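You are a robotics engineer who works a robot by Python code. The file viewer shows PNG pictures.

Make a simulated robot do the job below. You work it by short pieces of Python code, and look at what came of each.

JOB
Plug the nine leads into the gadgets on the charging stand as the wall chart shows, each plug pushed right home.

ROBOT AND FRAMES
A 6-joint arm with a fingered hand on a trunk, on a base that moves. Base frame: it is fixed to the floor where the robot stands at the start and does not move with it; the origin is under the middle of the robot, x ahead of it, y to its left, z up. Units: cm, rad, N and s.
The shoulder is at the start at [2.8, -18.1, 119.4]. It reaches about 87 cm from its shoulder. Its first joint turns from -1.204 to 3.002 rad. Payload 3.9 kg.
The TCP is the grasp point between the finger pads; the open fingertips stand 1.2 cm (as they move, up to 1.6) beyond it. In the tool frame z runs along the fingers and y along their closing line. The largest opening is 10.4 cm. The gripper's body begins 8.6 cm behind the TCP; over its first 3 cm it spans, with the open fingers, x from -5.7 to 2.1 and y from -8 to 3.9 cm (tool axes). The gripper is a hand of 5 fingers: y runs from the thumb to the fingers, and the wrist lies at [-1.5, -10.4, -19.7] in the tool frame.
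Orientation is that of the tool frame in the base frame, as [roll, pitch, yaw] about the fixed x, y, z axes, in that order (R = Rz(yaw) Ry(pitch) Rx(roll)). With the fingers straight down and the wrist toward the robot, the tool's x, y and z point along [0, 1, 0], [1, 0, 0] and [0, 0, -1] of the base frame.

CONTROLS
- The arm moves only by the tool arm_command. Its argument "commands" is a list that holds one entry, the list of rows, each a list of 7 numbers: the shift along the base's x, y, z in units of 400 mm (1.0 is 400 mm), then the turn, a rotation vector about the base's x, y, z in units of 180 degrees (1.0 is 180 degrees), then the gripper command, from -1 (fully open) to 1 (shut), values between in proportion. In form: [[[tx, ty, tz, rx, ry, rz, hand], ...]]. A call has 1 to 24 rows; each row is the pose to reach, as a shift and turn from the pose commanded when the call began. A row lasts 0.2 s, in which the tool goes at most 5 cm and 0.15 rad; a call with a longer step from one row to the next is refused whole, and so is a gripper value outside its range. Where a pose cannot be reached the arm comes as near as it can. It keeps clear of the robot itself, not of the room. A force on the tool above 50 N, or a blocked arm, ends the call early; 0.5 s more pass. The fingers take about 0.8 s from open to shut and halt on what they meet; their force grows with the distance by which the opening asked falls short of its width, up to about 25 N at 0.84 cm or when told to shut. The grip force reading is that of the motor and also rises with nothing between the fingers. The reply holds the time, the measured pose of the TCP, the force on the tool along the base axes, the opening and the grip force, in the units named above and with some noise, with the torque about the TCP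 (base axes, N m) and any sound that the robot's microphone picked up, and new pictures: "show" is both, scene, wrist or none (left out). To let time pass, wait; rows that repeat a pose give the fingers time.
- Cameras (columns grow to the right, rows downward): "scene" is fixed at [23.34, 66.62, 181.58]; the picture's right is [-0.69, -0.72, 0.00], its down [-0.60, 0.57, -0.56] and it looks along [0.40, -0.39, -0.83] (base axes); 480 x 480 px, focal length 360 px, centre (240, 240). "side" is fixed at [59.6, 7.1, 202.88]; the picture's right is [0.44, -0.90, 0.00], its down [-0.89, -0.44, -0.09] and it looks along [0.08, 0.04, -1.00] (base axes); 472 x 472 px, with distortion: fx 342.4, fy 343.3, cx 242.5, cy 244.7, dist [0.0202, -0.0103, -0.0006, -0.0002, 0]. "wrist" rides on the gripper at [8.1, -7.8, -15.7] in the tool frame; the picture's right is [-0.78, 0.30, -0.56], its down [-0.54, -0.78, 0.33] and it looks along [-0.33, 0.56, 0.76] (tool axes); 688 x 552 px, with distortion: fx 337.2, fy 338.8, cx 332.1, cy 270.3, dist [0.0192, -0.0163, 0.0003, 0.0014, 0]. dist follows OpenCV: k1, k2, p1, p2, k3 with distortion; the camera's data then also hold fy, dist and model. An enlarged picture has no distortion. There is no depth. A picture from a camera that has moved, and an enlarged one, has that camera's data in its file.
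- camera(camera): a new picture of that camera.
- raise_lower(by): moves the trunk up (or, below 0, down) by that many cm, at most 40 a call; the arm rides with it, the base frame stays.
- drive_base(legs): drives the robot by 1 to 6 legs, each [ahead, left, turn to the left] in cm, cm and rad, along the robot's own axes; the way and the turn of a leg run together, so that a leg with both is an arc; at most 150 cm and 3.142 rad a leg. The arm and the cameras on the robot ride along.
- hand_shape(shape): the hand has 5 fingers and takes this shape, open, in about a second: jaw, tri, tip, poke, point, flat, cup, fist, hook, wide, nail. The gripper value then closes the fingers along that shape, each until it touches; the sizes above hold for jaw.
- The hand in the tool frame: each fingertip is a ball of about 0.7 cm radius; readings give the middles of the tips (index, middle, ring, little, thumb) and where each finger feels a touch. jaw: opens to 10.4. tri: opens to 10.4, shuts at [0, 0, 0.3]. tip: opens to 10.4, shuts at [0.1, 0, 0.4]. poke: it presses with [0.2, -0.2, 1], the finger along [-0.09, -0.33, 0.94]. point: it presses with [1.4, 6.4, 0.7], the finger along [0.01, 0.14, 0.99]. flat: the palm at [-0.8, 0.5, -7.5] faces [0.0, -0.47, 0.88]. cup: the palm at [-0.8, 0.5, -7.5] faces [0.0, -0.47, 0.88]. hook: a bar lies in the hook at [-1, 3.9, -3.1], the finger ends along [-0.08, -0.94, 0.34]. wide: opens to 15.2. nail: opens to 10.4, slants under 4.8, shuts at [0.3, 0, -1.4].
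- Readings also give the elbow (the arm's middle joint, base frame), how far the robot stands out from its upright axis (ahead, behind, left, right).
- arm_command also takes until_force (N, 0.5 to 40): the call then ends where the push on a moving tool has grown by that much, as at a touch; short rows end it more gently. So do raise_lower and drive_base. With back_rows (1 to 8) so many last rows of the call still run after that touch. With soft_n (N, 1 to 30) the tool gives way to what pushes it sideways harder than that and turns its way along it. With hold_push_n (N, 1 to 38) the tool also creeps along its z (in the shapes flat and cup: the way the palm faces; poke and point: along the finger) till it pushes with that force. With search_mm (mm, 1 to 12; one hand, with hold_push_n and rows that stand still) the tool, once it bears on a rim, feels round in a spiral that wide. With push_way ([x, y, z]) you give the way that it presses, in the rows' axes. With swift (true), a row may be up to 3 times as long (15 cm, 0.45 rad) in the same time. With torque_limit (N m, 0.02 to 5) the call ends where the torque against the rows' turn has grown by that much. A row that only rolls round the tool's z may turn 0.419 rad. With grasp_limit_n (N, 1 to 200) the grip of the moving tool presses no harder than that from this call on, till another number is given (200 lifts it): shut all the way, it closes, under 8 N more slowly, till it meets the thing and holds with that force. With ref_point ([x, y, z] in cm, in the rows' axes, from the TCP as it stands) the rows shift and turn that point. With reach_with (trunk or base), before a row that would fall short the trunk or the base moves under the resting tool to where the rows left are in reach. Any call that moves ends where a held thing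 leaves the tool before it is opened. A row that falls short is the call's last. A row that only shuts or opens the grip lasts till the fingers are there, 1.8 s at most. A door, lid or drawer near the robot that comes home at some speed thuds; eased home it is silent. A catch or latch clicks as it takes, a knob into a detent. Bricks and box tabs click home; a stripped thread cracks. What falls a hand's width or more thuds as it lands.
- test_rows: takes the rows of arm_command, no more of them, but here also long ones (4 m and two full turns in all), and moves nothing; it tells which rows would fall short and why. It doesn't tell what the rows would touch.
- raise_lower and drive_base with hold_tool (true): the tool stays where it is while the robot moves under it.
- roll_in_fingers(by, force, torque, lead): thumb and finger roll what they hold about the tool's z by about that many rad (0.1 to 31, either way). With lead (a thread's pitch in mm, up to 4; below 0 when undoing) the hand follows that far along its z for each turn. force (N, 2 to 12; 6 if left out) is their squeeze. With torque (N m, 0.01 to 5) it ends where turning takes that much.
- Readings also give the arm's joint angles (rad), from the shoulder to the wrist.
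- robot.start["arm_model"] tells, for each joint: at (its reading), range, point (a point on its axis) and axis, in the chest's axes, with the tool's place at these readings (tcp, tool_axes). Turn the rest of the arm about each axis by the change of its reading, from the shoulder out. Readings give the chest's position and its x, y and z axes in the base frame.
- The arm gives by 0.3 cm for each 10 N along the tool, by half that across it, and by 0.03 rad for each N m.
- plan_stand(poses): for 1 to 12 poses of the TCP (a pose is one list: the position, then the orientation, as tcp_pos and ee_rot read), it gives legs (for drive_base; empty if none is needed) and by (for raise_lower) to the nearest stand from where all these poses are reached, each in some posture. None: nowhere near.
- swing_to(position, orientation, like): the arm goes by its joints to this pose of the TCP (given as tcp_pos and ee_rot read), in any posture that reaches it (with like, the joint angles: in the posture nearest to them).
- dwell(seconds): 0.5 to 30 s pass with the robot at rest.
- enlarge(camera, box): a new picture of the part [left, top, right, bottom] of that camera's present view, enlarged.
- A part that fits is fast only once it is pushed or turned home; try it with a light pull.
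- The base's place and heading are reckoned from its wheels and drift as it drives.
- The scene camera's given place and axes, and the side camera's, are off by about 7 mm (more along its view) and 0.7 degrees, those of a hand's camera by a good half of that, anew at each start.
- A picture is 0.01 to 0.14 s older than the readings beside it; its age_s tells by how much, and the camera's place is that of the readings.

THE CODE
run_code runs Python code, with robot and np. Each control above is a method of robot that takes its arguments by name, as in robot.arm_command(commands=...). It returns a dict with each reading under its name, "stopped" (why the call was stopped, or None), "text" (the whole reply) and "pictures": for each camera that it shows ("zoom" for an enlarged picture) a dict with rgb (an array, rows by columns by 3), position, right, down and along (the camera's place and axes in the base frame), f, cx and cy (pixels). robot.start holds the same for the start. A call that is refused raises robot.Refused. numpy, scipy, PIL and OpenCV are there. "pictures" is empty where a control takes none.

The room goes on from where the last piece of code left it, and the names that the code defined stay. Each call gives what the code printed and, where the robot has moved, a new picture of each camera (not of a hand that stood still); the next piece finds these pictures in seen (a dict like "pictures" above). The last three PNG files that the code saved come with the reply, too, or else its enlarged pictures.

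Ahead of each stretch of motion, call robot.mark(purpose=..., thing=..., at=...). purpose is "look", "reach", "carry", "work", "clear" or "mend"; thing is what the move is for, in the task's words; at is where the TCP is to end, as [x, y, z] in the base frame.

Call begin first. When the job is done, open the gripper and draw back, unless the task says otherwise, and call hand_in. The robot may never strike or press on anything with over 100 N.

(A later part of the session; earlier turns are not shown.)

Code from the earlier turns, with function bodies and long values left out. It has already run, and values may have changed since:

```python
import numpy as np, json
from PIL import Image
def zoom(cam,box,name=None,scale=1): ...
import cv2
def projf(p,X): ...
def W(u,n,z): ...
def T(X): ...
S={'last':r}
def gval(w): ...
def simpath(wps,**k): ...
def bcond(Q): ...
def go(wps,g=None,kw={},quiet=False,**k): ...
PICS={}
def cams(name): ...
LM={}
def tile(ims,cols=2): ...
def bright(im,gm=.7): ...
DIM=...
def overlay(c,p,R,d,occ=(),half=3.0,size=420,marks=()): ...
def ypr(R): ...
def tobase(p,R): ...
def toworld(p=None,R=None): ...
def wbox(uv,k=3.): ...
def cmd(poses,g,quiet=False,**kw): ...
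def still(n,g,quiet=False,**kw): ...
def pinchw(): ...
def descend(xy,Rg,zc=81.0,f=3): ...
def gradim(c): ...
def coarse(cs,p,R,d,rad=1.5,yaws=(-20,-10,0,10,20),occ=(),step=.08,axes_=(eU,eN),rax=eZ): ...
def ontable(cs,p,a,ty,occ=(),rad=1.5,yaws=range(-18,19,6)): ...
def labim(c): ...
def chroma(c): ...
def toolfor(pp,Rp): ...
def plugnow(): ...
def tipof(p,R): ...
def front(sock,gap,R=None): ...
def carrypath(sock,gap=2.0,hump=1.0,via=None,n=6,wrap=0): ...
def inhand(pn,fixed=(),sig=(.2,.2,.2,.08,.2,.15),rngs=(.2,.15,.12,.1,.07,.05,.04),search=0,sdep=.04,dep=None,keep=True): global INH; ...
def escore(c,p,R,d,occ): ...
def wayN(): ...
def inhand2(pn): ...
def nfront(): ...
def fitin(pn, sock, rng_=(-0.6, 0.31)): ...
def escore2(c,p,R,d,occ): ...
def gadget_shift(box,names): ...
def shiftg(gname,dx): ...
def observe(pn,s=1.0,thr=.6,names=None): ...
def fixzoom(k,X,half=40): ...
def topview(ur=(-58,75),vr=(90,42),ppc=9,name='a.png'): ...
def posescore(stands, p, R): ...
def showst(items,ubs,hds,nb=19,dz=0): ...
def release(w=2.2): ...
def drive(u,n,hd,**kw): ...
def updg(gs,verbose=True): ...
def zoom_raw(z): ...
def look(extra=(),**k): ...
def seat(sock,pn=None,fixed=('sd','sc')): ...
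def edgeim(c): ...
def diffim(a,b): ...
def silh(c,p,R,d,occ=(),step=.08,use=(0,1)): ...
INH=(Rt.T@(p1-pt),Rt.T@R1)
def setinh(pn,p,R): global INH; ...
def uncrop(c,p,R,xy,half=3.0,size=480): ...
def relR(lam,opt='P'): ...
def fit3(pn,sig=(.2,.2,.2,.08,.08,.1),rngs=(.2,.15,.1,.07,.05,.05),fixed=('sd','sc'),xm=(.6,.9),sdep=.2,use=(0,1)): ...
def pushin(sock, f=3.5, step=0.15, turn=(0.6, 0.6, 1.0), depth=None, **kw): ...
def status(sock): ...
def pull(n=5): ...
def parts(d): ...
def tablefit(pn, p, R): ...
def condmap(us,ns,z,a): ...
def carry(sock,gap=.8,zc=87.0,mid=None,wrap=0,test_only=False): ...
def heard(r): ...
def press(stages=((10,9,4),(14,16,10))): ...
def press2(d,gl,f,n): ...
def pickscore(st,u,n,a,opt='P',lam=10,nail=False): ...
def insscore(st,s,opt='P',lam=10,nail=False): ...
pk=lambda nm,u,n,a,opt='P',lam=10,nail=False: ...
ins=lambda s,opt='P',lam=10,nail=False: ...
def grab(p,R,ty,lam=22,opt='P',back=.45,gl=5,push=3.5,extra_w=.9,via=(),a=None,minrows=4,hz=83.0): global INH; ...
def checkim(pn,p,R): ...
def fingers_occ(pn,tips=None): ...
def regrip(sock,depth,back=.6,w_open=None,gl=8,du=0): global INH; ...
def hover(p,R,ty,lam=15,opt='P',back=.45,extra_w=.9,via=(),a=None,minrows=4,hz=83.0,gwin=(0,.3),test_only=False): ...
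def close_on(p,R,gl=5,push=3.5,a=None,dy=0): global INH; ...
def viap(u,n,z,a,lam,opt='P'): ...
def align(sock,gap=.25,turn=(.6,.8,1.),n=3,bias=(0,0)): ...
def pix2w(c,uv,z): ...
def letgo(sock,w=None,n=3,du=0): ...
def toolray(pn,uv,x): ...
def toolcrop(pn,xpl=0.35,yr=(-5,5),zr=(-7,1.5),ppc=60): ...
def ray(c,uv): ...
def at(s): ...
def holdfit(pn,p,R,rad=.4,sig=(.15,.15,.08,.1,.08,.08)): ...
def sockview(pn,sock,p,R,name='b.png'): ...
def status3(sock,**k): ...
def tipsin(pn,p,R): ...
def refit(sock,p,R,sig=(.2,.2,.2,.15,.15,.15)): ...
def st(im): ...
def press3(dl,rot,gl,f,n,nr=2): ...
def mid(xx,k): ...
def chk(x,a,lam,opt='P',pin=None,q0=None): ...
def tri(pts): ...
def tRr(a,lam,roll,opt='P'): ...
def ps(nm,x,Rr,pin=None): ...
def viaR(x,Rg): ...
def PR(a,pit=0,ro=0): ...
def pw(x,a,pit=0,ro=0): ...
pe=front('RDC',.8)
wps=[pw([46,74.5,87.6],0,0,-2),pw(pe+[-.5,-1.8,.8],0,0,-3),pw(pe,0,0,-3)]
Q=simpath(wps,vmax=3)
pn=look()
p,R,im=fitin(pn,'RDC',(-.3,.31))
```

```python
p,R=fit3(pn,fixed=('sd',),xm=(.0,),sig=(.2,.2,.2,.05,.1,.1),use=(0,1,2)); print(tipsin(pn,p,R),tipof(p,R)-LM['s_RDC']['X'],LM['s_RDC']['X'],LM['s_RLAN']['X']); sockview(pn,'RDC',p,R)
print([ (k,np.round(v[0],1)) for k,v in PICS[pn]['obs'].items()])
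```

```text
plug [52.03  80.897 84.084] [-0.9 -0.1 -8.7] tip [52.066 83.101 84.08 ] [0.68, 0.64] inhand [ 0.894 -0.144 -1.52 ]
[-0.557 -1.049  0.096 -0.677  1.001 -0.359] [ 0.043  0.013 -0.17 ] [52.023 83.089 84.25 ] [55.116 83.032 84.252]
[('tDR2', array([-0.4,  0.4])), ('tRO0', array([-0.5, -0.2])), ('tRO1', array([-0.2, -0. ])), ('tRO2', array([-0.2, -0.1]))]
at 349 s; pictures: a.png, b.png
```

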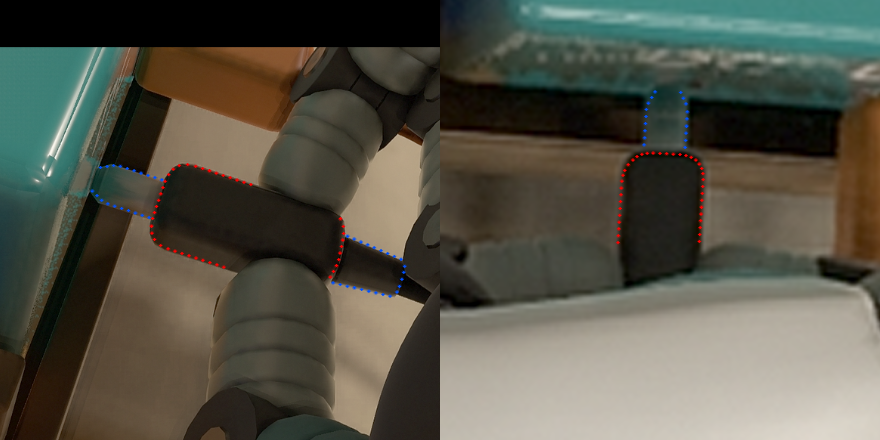

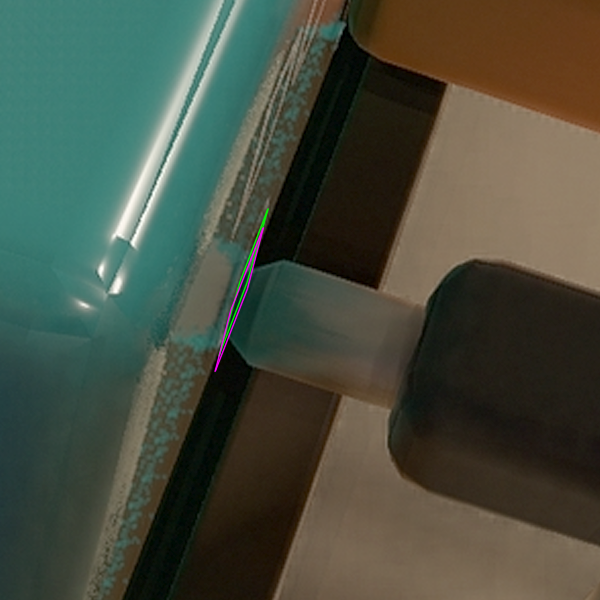

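```python
pw_,Rw=toworld(); dl=np.array([-.03,0,.15])
poses=[tobase(pw_+dl+[0,y,0],Rw) for y in (-.05,-.03,.1,.25,.4,.55)]
r=cmd(poses,1.0,until_force=3.5,grasp_limit_n=8); print(tipof(*plugnow())-LM['s_RDC']['X'])
pn=look(); p,R=fit3(pn,fixed=('sd',),xm=(.0,),sig=(.2,.2,.2,.05,.1,.1),use=(0,2)); print(tipsin(pn,p,R),tipof(p,R)-LM['s_RDC']['X'])
```

```text
t 350.4 tcp [51.957 81.034 82.79 ] F [-0.339 -1.693  1.2  ] w 0.63 gf 8.5 q [ 0.41   0.702  0.976 -0.407 -1.127  1.916] stop stopped in row 5: the force on the tool changed by as much as was asked; the commanded pose now lies on the row's line, as far along as the tool got
    ['touch: [[0.39, 0.75, -1.38], -, -, -, [0.31, -0.62, -1.43]]', "joints allow a turn about the tool's z of: [0.873, -1.396]", "stopped in row 5: the force on the tool changed by as much as was asked; the commanded pose now lies on the row's line, as far along as the tool got"]
[0.134 0.145 0.059]
w106 n 4 jit [ 0.155  0.086 -0.001  0.001 -0.    -0.004] tool [52.811 80.894 82.701]
plug [52.206 81.16  84.193] [ 0.1 -1.3 -8.7] tip [52.203 83.365 84.144] [0.73, 0.52] inhand [ 0.866 -0.092 -1.381]
[-0.605 -0.96   0.214 -0.603  1.108 -0.125] [ 0.18   0.276 -0.106]
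at 350 s; pictures: scene, wrist, side, a.png
```

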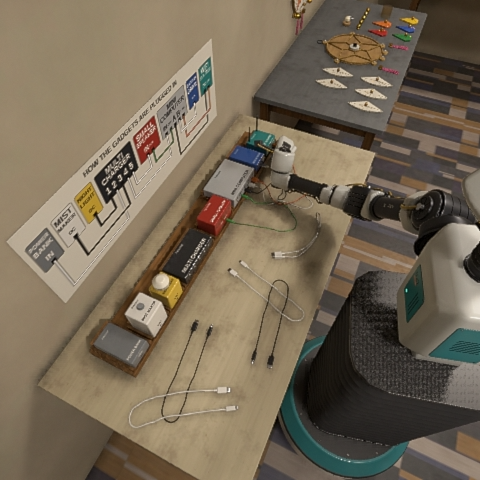

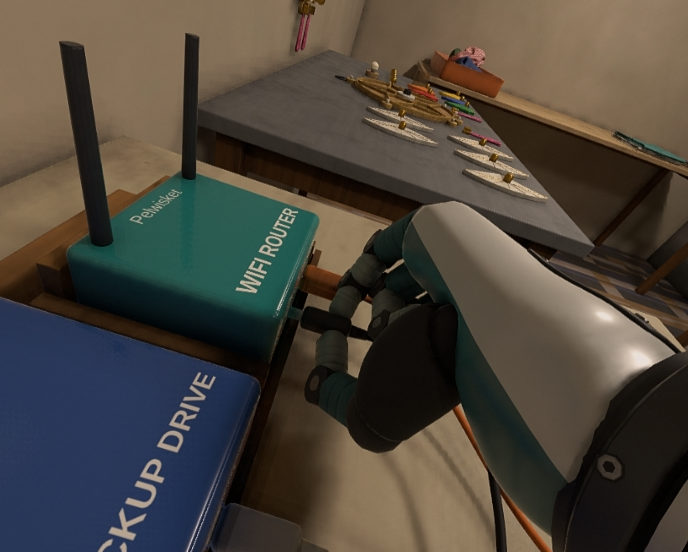

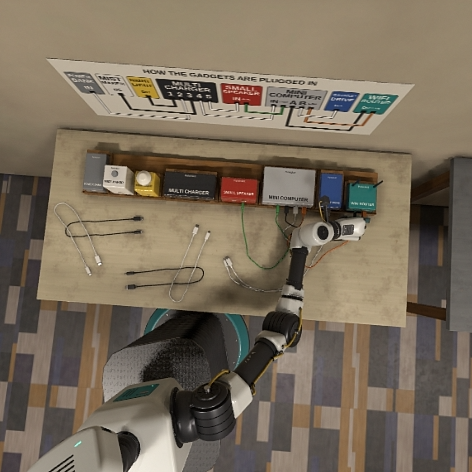

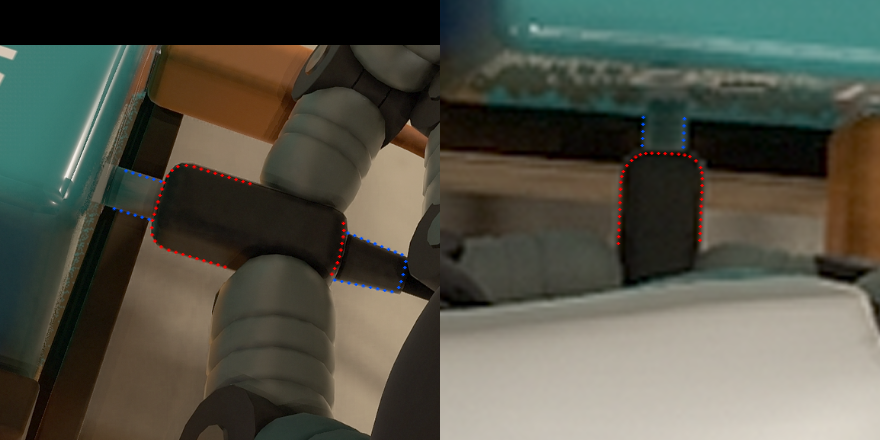

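```python
updg(['RO']); print(LM['s_RDC']['X'],tipof(p,R)-LM['s_RDC']['X'])
z=fixzoom('sd',LM['s_RDC']['X'],half=12); im=bright(z['rgb']).copy()
for X in (LM['s_RDC']['X'],LM['s_RLAN']['X']):
    q=projf(z,X)[0]; cv2.drawMarker(im,(int(q[0]),int(q[1])),(255,255,0),cv2.MARKER_CROSS,10)
c=cams(pn)[0]; w=zoom('wrist',wbox(projf(c,LM['s_RDC']['X'])[0]+[15,0],6))
Image.fromarray(tile([cv2.resize(im,(600,600)),cv2.resize(bright(w['rgb'],.6),(750,600))[:,:600]],2)).save('a.png')
```

```text
RO shift [0.07  0.105] turn -0.09 deg 3
[52.193 83.163 84.25 ] [ 0.01   0.202 -0.106]
at 350 s; pictures: a.png
```

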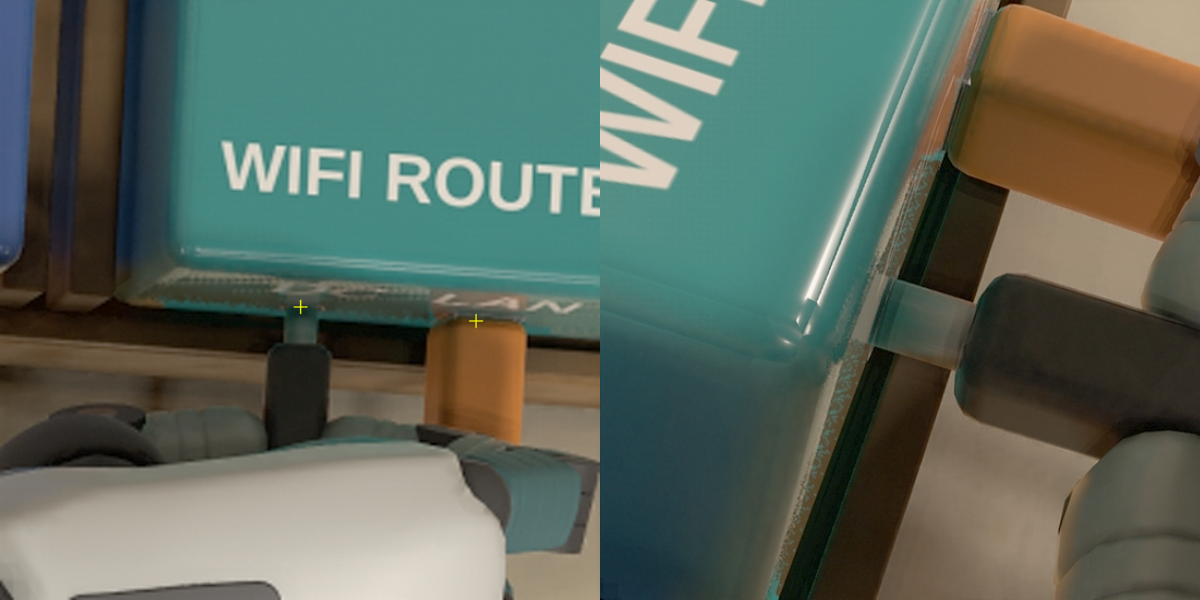

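```python
r=press2((0,.06),13,8,6)
updg(['RO']); pn=look(); p,R=plugnow(); p,R=fit3(pn,fixed=('sd',),xm=(.0,),sig=(.2,.3,.2,.05,.1,.1),use=(0,2),rngs=(.3,.2,.15,.1,.07,.05)); print(tipsin(pn,p,R),tipof(p,R)-LM['s_RDC']['X'])
```

```text
t 351.8 tcp [52.08 81.35 82.88] F [ 0.013 -6.017  1.6  ] mean [ 0.394 -5.371  1.45 ] gf 13.2 tips [0.49, 0.99, -1.3] [0.22, -1.2, -1.63] [] None
RO shift [0.07  0.105] turn -0.09 deg 3
w107 n 4 jit [ 0.092  0.006  0.016  0.    -0.     0.   ] tool [52.847 81.082 82.885]
plug [52.196 81.271 84.412] [ 3.1 -1.4 -9.1] tip [52.077 83.473 84.36 ] [0.73, 0.44] inhand [ 0.809 -0.117 -1.457]
[-0.473 -1.05   0.088 -0.592  1.169 -0.113] [-0.116  0.31   0.11 ]
at 352 s; pictures: scene, wrist, side, a.png
```

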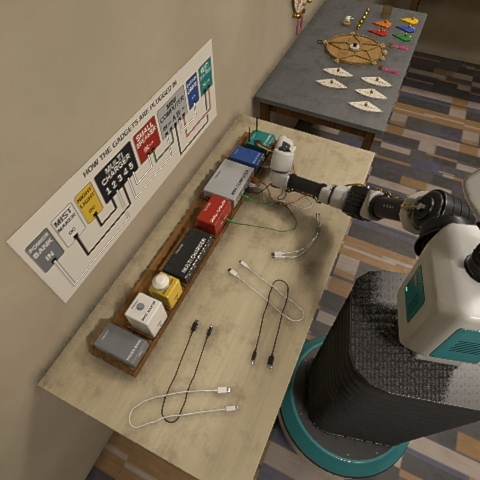

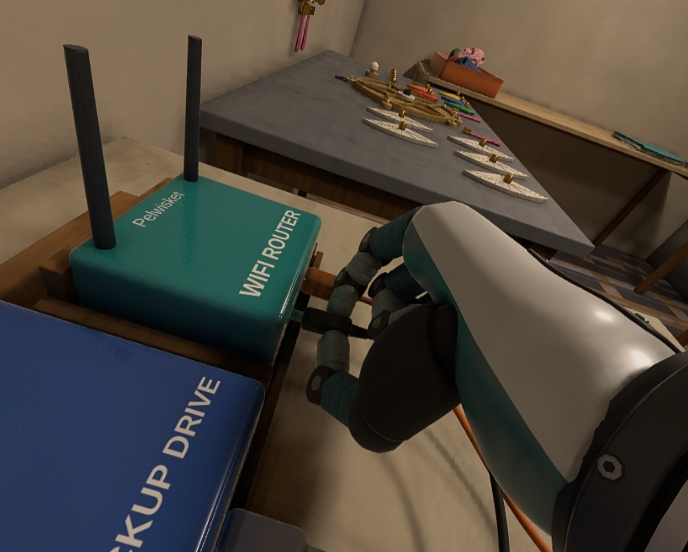

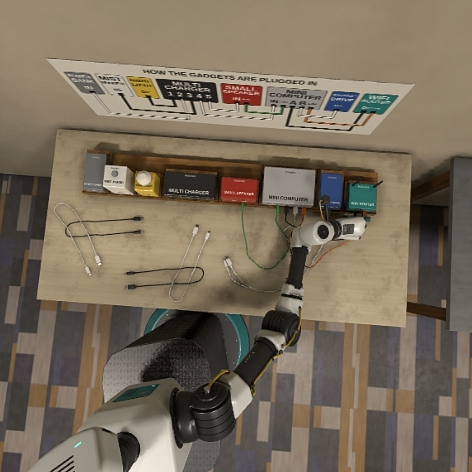

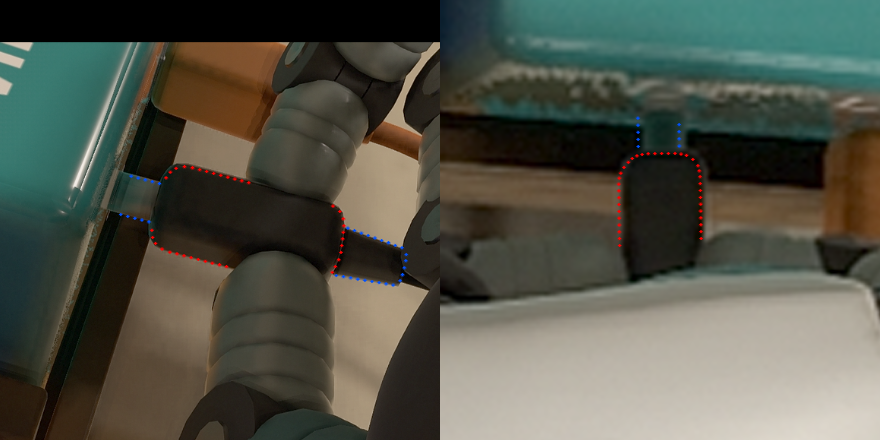

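```python
print(S['last']['text'][-700:])
c=cams(pn)[0]; w=zoom('wrist',wbox(projf(c,LM['s_RDC']['X'])[0]+[30,-5],5))
z=fixzoom('sd',LM['s_RDC']['X']+[1,-1.5,0],half=12); z2=fixzoom('sc',LM['s_RDC']['X']+[1,-1.5,0],half=12)
Image.fromarray(tile([cv2.resize(bright(w['rgb'],.5),(750,600))[:,50:650],cv2.resize(bright(z['rgb']),(600,600)),cv2.resize(bright(z2['rgb']),(600,600))],3)).save('a.png')
```

```text
6]
mean force: [-4.86, -2.32, 1.45]
moment: [0.01, -0.06, -0.01]
gripper_width: 0.57
finger_force: 13.2
shape: nail
fingertips: [[0.49, 0.99, -1.3], [-0.85, -0.23, -5.9], [-2.45, -0.45, -6.68], [-3.63, -0.5, -7.14], [0.22, -1.2, -1.63]]
touch: [[0.34, 0.7, -1.23], -, -, -, [0.3, -0.51, -1.18]]
joint angles: [0.428, 0.696, 0.0, 0.953, -0.415, -1.119, 1.913]
elbow: [50.08, -9.44, 96.82]
joints allow a turn about the tool's z of: [0.698, -1.396]
trunk travel left (down, up): [-30.2, 15.5]
robot x, y, heading: [14.65, 13.03, 0.638]
stands out: [46.7, 30.6, 28.4, 77.1]
chest position: [14.2, 12.39, 119.76]
chest axes: [[0.8039, 0.5913, -0.0644], [-0.5923, 0.8057, 0.0035], [0.054, 0.0353, 0.9979]]
at 352 s; pictures: a.png
```

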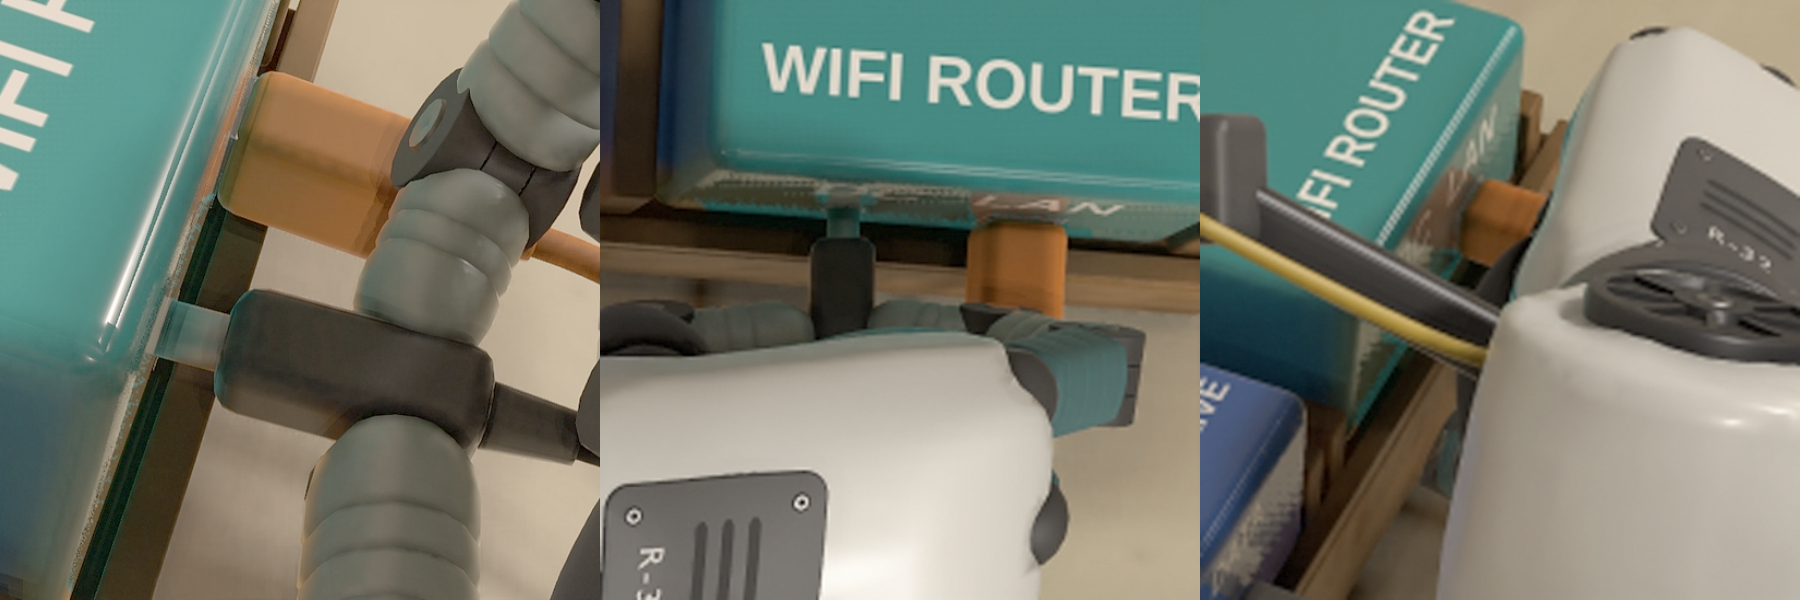

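```python
r=press2((-.17,-.17),16,10,7)
updg(['RO']); pn=look(); p,R=plugnow(); p,R=fit3(pn,fixed=('sd',),xm=(.0,),sig=(.2,.3,.2,.05,.1,.1),use=(0,2),rngs=(.3,.2,.15,.1,.07,.05)); print(tipsin(pn,p,R),tipof(p,R)-LM['s_RDC']['X'])
```

```text
t 353.4 tcp [52.012 81.506 82.74 ] F [  0.721 -10.802   2.4  ] mean [-0.065 -8.058  2.35 ] gf 16.1 tips [0.38, 0.97, -1.38] [0.17, -1.09, -1.62] [] None
RO shift [0.07  0.105] turn -0.09 deg 3
w108 n 4 jit [ 0.013 -0.061 -0.019  0.     0.     0.001] tool [52.72  81.288 82.766]
plug [52.025 81.403 84.404] [ 0.3  0.4 -8.9] tip [52.013 83.608 84.418] [0.78, 0.38] inhand [ 0.788 -0.113 -1.595]
[-0.476 -1.061  0.013 -0.631  1.003 -0.232] [-0.179  0.445  0.168]
at 353 s; pictures: scene, wrist, side, a.png
```

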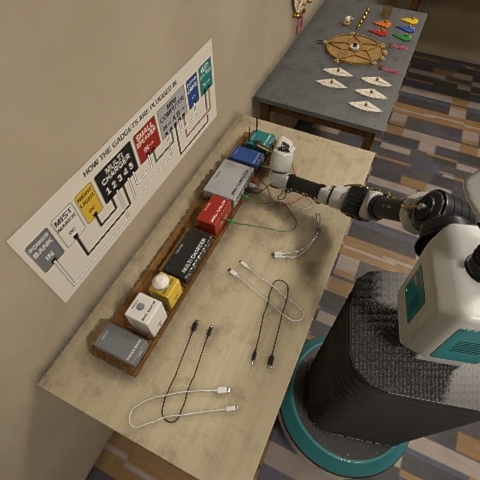

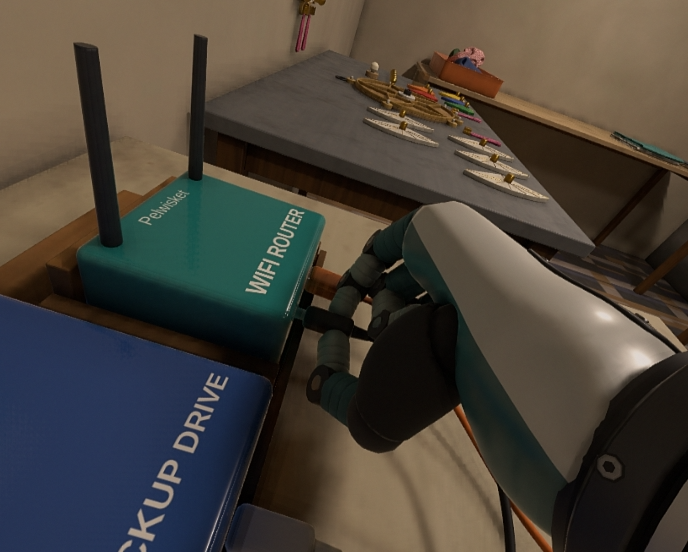

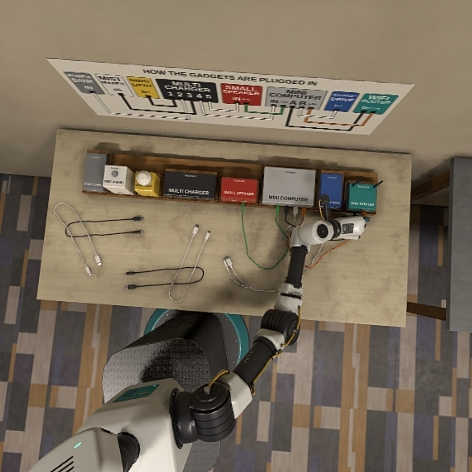

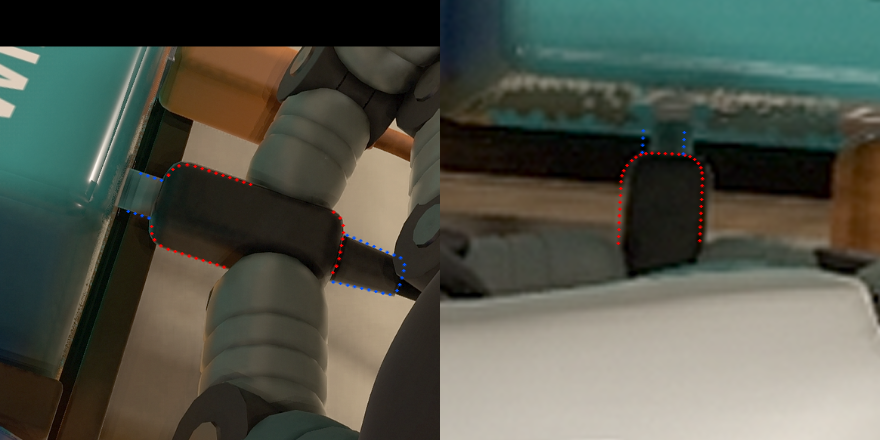

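```python
r=press2((0.03,.06),20,16,10)
updg(['RO']); pn=look(); p,R=plugnow(); p,R=fit3(pn,fixed=('sd',),xm=(.0,),sig=(.2,.3,.2,.05,.1,.1),use=(0,2),rngs=(.3,.2,.15,.1,.07,.05)); print(tipsin(pn,p,R),tipof(p,R)-LM['s_RDC']['X'])
```

```text
t 355.5 tcp [51.992 81.975 82.78 ] F [ -1.433 -15.221   2.5  ] mean [ -0.758 -12.199   2.73 ] gf 20.3 tips [0.38, 0.97, -1.38] [0.17, -1.09, -1.62] ['heard: snap'] None
RO shift [0.07  0.105] turn -0.09 deg 3
w109 n 4 jit [ 0.05  -0.083 -0.033  0.    -0.     0.001] tool [52.778 81.824 82.758]
plug [52.129 81.829 84.34 ] [ 1.7  0.1 -8.2] tip [52.064 84.033 84.344] [0.75, 0.44] inhand [ 0.657 -0.083 -1.576]
[-0.386 -1.015  0.088 -0.488  1.049 -0.183] [-0.128  0.87   0.094]
at 356 s; pictures: scene, wrist, side, a.png
```

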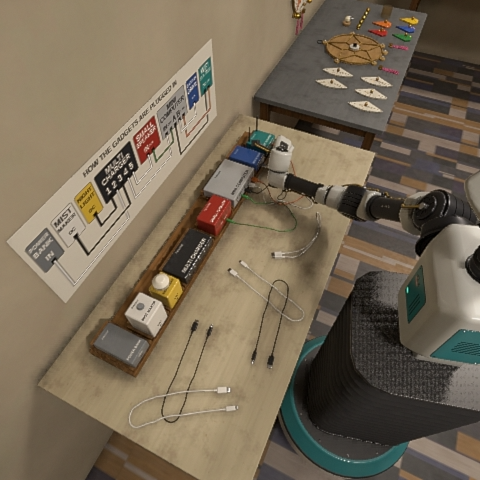

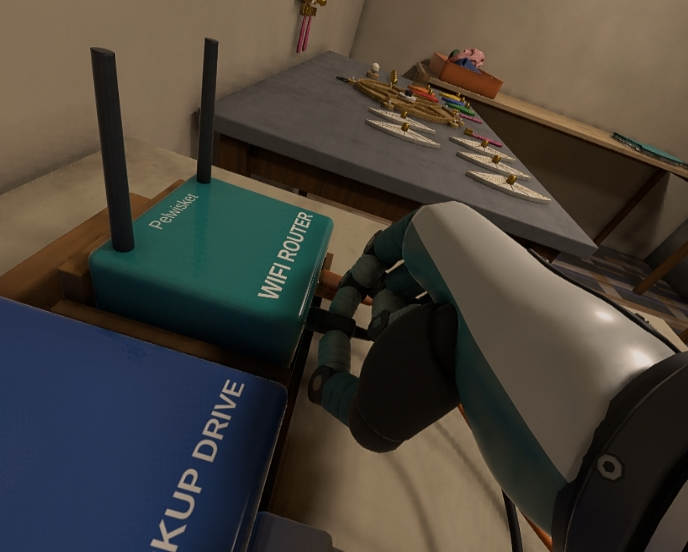

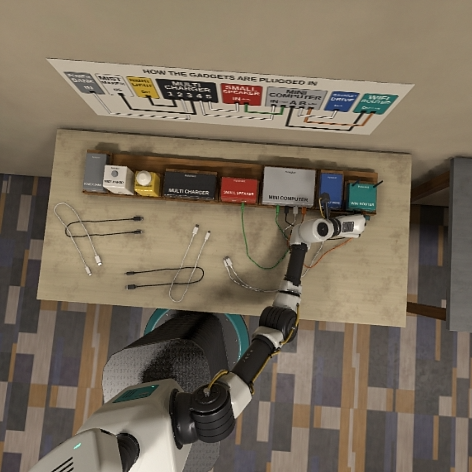

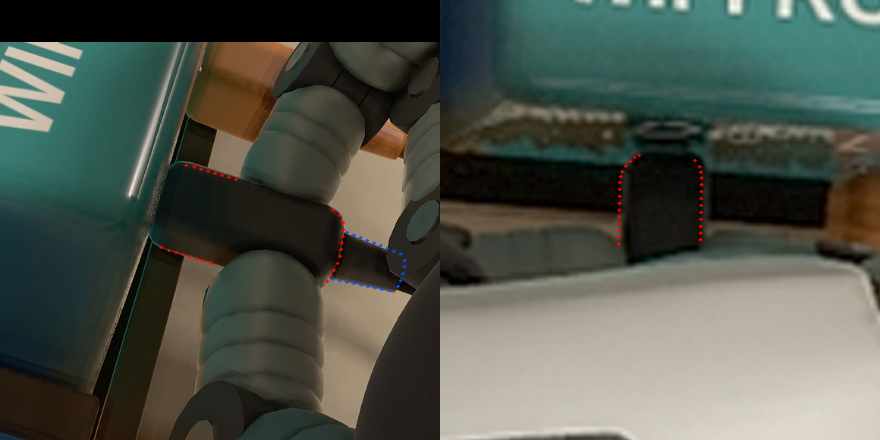

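```python
r=pull(); print(T(r['tcp_pos']),T(r['ft_force']))
robot.mark(purpose='clear',thing='black lead, barrel plug in the router',at=list(W(50,77,88)))
r=letgo('RDC',w=1.5); print(T(r['ft_force']),r['gripper_width'])
ims=[]
for s in ('PA','PBB','PLAN','DATA'):
    try: ims+=seat(s,'w103',fixed=('sd',))
    except Exception as e: print(s,e)
Image.fromarray(tile([bright(i) for i in ims],4)).save('a.png')
```

```text
t 357.0 tcp [51.797 81.643 82.78 ] F [-0.488  2.874  1.4  ] w 0.58 gf 9.2 q [ 0.428  0.693  0.958 -0.419 -1.117  1.909] stop None
    ['mean force: [-0.22, -0.91, 1.13]', 'touch: [[0.41, 0.53, -1.46], -, -, -, [0.48, -0.55, -1.32]]', "joints allow a turn about the tool's z of: [0.698, -1.396]"]
[51.797 81.643 82.78 ] [-0.488  2.874  1.4  ]
centre by [0.333 0.    0.   ]
[-3.086  0.346  3.1  ] 1.33
PA gap 0.12 off [ 0.059 -0.012] [ 1.1 -4.3  0.1] [0.58]
PBB gap 0.08 off [ 0.078 -0.098] [ 2.4  1.7 -0.7] [0.62, 0.85]
PLAN gap 0.04 off [-0.041 -0.124] [-2.4  1.  -2.9] [0.52, 0.59]
DATA gap -0.04 off [ 0.002 -0.06 ] [-0.   2.8 -0.3] [0.37, 0.73]
at 358 s; pictures: scene, wrist, side, a.png
```

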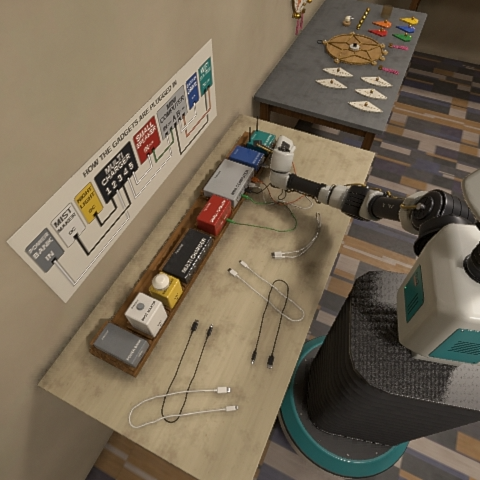

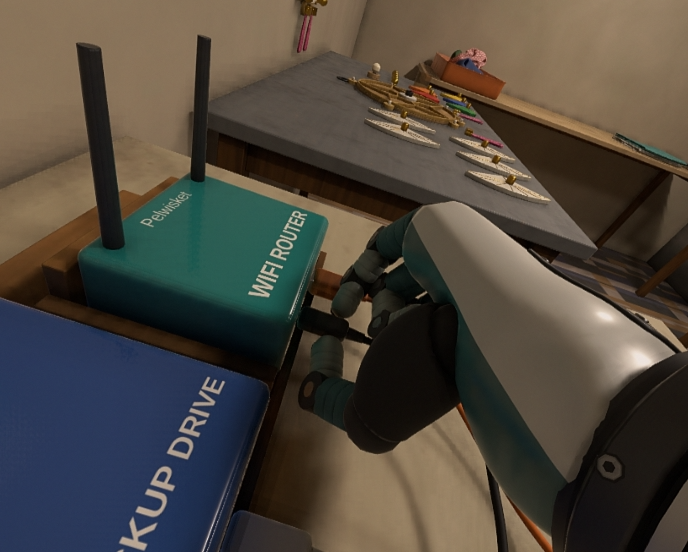

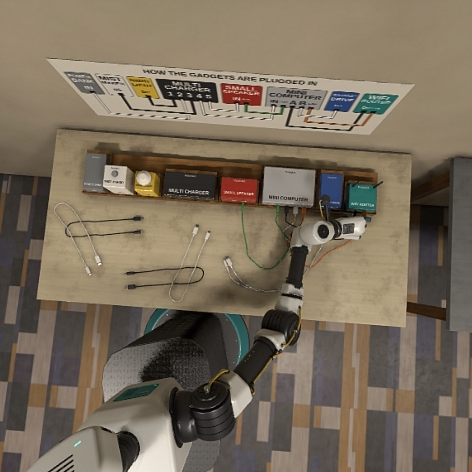

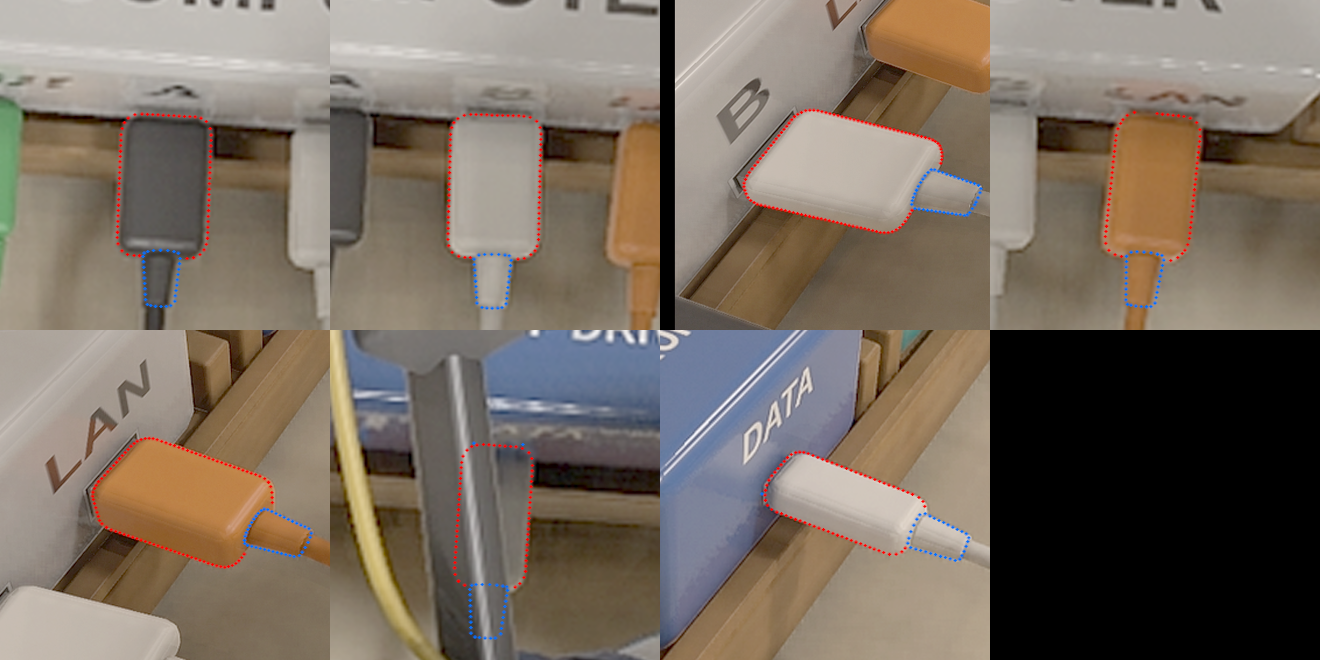

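```python
pw_,Rw=toworld(); x0=pinchw()
robot.mark(purpose='clear',thing='black lead, barrel plug in the router',at=list(W(47,74,92)))
wps=[tobase(pw_+[-.35,-.15,.5],Rw),tobase(pw_+[-.9,-.9,2.2],Rw),viaR([49.5,77.5,90],tRr(0,20,-12)),viaR([46,73,93],tRr(0,20,-4))]
Q=simpath(wps); print(bcond(Q).max())
r=go(wps,None)
updg(['RO','PC','SP','CH'])
m,im=topview(ur=(-58,36),vr=(88,42),ppc=14,name='a.png')
```

```text
rows 4 err 0.0483 margin 0.50 min|j6| 1.08 maxstep 0.34 end [-0.32   1.464  1.804  0.6   -1.399  2.384]
0.032712479101479654
Traceback (most recent call last):
  File "code228", line 5, in <module>
    r=go(wps,None)
  File "code27", line 6, in go
    if not t.startswith('every row'): raise Exception(t)
                                      ^^^^^^^^^^^^^^^^^^
Exception: would fall short: row 4 (row 4: the arm can't take that pose from this posture; short by 1.1 cm and 0.017 rad; the last pose is in reach with the trunk moved by 5.0 cm; with reach_with the robot looks for a place from which the rows are in reach)
fingertips at the last pose, as now bent (base frame): [[85.0, -16.9, 92.8], [82.0, -16.4, 96.6], [80.2, -16.8, 96.7], [79.0, -17.2, 96.7], [84.1, -14.4, 92.8]]
at 358 s; pictures: scene, wrist, side
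```

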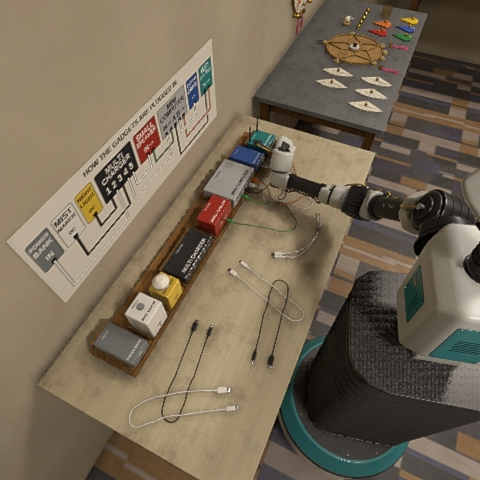

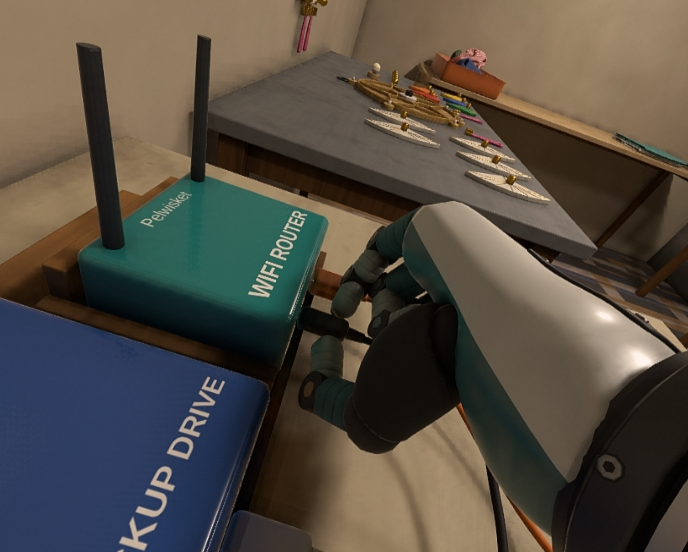

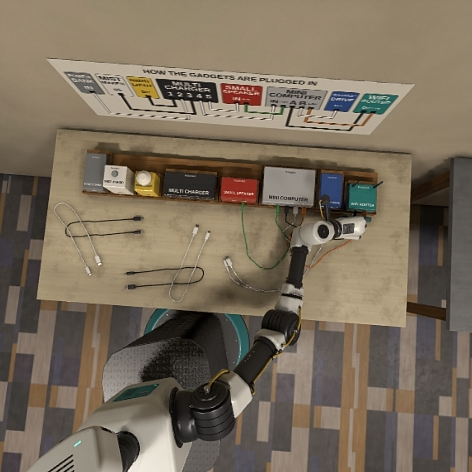

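```python
m,im=topview(ur=(-58,36),vr=(88,42),ppc=14,name='a.png')
ims=[]
for X in ([-5.5,56,80.6],[-44,71,80.6]):
    for k in ('sd','sc'): ims.append(cv2.resize(bright(fixzoom(k,X,half=20 if k=='sd' else 24)['rgb']),(620,620)))
Image.fromarray(tile(ims,2)).save('b.png')
```

```text
at 358 s; pictures: a.png, b.png
```

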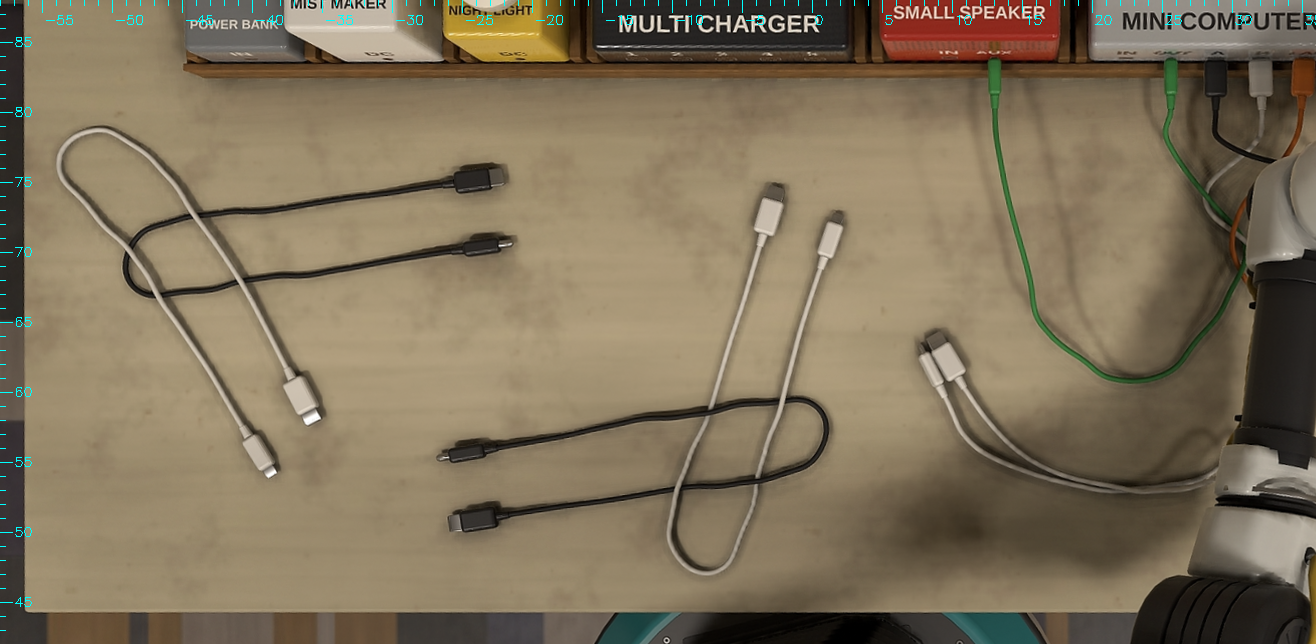

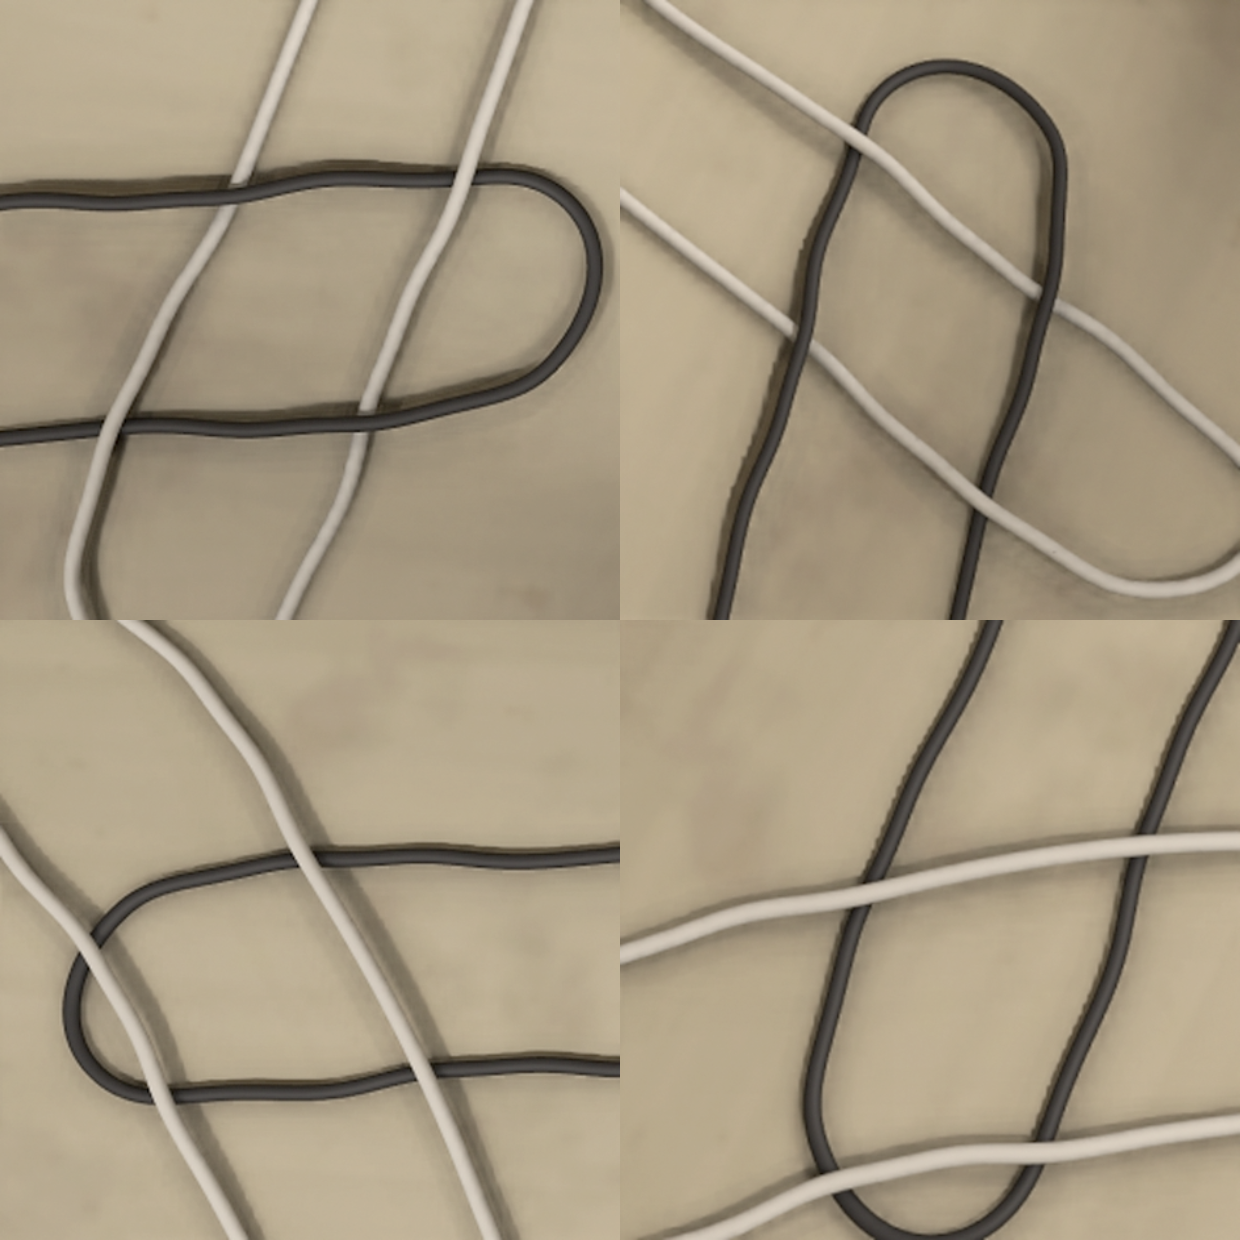

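```python
it=[pk('W2A',-3,72.8,-15,'P',20,True),pk('W2C',1.5,71,-17,'P',20,True),ins('C5','P',20,True),ins('SIN','P',20,True),ins('C4','P',20,True),ins('PIN','P',20,True),pk('W3A',9.8,62.2,30,'P',20,True),pk('ap',7,62,60,'P',10,True),pk('e',33,49,60,'P',10,True),pk('B2',7,51,85,'P',20,True)]
for nb in (19,13): showst(it,list(range(-44,-10,4)),[-10,-5,0,5,10,15,20,30],nb=nb)
```

```text
ub -44 .. -12 nb 19 dz 0
    W2A       W2C       >C5       >SIN      >C4       >PIN      W3A       ap        e         B2       
-10 6531..... 87531.... 345320... .0244421. 45420.... ....02444 99999730. 88888840. 132...... ....13211
 -5 87531.... 877531... 5665320.. 034666421 666420... ...034666 66778862. 66677873. 11....... ......100
  0 766531... 6655531.. 78875420. 356788642 7886421.. ...356788 134567751 .13566651 1........ .......0.
  5 5554531.. 54444431. 898876420 578988864 98876421. ..2578988 ...146663 ....35554 0........ .........
 10 433333310 433222331 987666642 678876666 876666421 .04678876 .....3556 .....1444 ......... .........
 15 322222221 421111112 776555554 677765555 765555543 .25667765 ......344 ......133 ......... .........
 20 210000111 3200..000 565433344 345654433 654433444 .33345654 .......33 .......22 ......... .........
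 30 ..0...... ...0..... ...321011 .....2210 ..2210111 ........2 ........1 ......... ......... .........
ub -44 .. -12 nb 13 dz 0
    W2A       W2C       >C5       >SIN      >C4       >PIN      W3A       ap        e         B2       
-10 34320.... 455320... ......... ......... ......... ......... 99999641. 99999741. .35543344 555666554
 -5 565321... 6675320.. ......... ......... ......... ......... 999999630 899999630 .33...... 1..135433
  0 7775421.. 78775421. .012211.. ....11221 .112110.. .......11 778899852 677889963 .2....... ......332
  5 876654210 876655421 123444321 ..0234443 23444321. .....0234 345678985 334567895 ......... .......21
 10 665554431 655444442 355666543 .03456665 456665432 ....03456 ...246787 ...045678 ......... ........1
 15 544433333 544332222 567777765 035677777 677777654 ....35677 .....3578 .....1467 ......... .........
 20 433222222 532211111 677666555 256787665 777665555 ...256777 ......257 .......45 ......... .........
 30 3310....0 .120..... 235543333 .01345433 345433333 ..1..1346 ........2 ......... ......... .........
at 358 s; pictures: none, as the robot has not moved
```

```python
pw_,Rw=toworld()
wps=[tobase(pw_+[-.35,-.15,.5],Rw),tobase(pw_+[-.9,-.8,2.2],Rw),viaR([48.5,78,90],tRr(0,20,-20)),viaR([36,76,92.5],tRr(0,20,-14)),viaR([20,75.5,92],tRr(0,20,-5)),viaR([5.8,75.5,89.5],tRr(0,20,0))]
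Q=simpath(wps); print(bcond(Q).max())
robot.mark(purpose='clear',thing='black lead, barrel plug in the router',at=list(wps[-1][0]))
r=go(wps,gval(2.5),gwin=(.4,.8))
robot.mark(purpose='reach',thing='white lead, big plug (for charger port 5)',at=list(W(-3,72.5,81)))
r=drive(-28,19,2)
updg(['CH','SP','PC','RO','DR']); pn=look(extra=[[-3,72.8,80.7],[1.5,71,80.7]]); print(pinchw())
```

```text
rows 13 err 0.0001 margin 0.14 min|j6| 1.08 maxstep 0.26 end [ 0.508 -0.234  1.57  -0.962 -1.794  1.693]
-0.25020597541733974
Traceback (most recent call last):
  File "code231", line 5, in <module>
    r=go(wps,gval(2.5),gwin=(.4,.8))
  File "code27", line 6, in go
    if not t.startswith('every row'): raise Exception(t)
                                      ^^^^^^^^^^^^^^^^^^
Exception: would fall short: row 13 (row 13: the arm would meet the robot's body; short by 0.9 cm and 0.0 rad; the last pose is in reach with the trunk moved by 5.0 cm; with reach_with the robot looks for a place from which the rows are in reach)
fingertips at the last pose, as now bent (base frame): [[72.3, 21.3, 89.3], [69.4, 21.6, 93.1], [67.6, 21.1, 93.2], [66.4, 20.8, 93.3], [71.3, 23.8, 89.4]]
at 358 s; pictures: scene, wrist, side
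```

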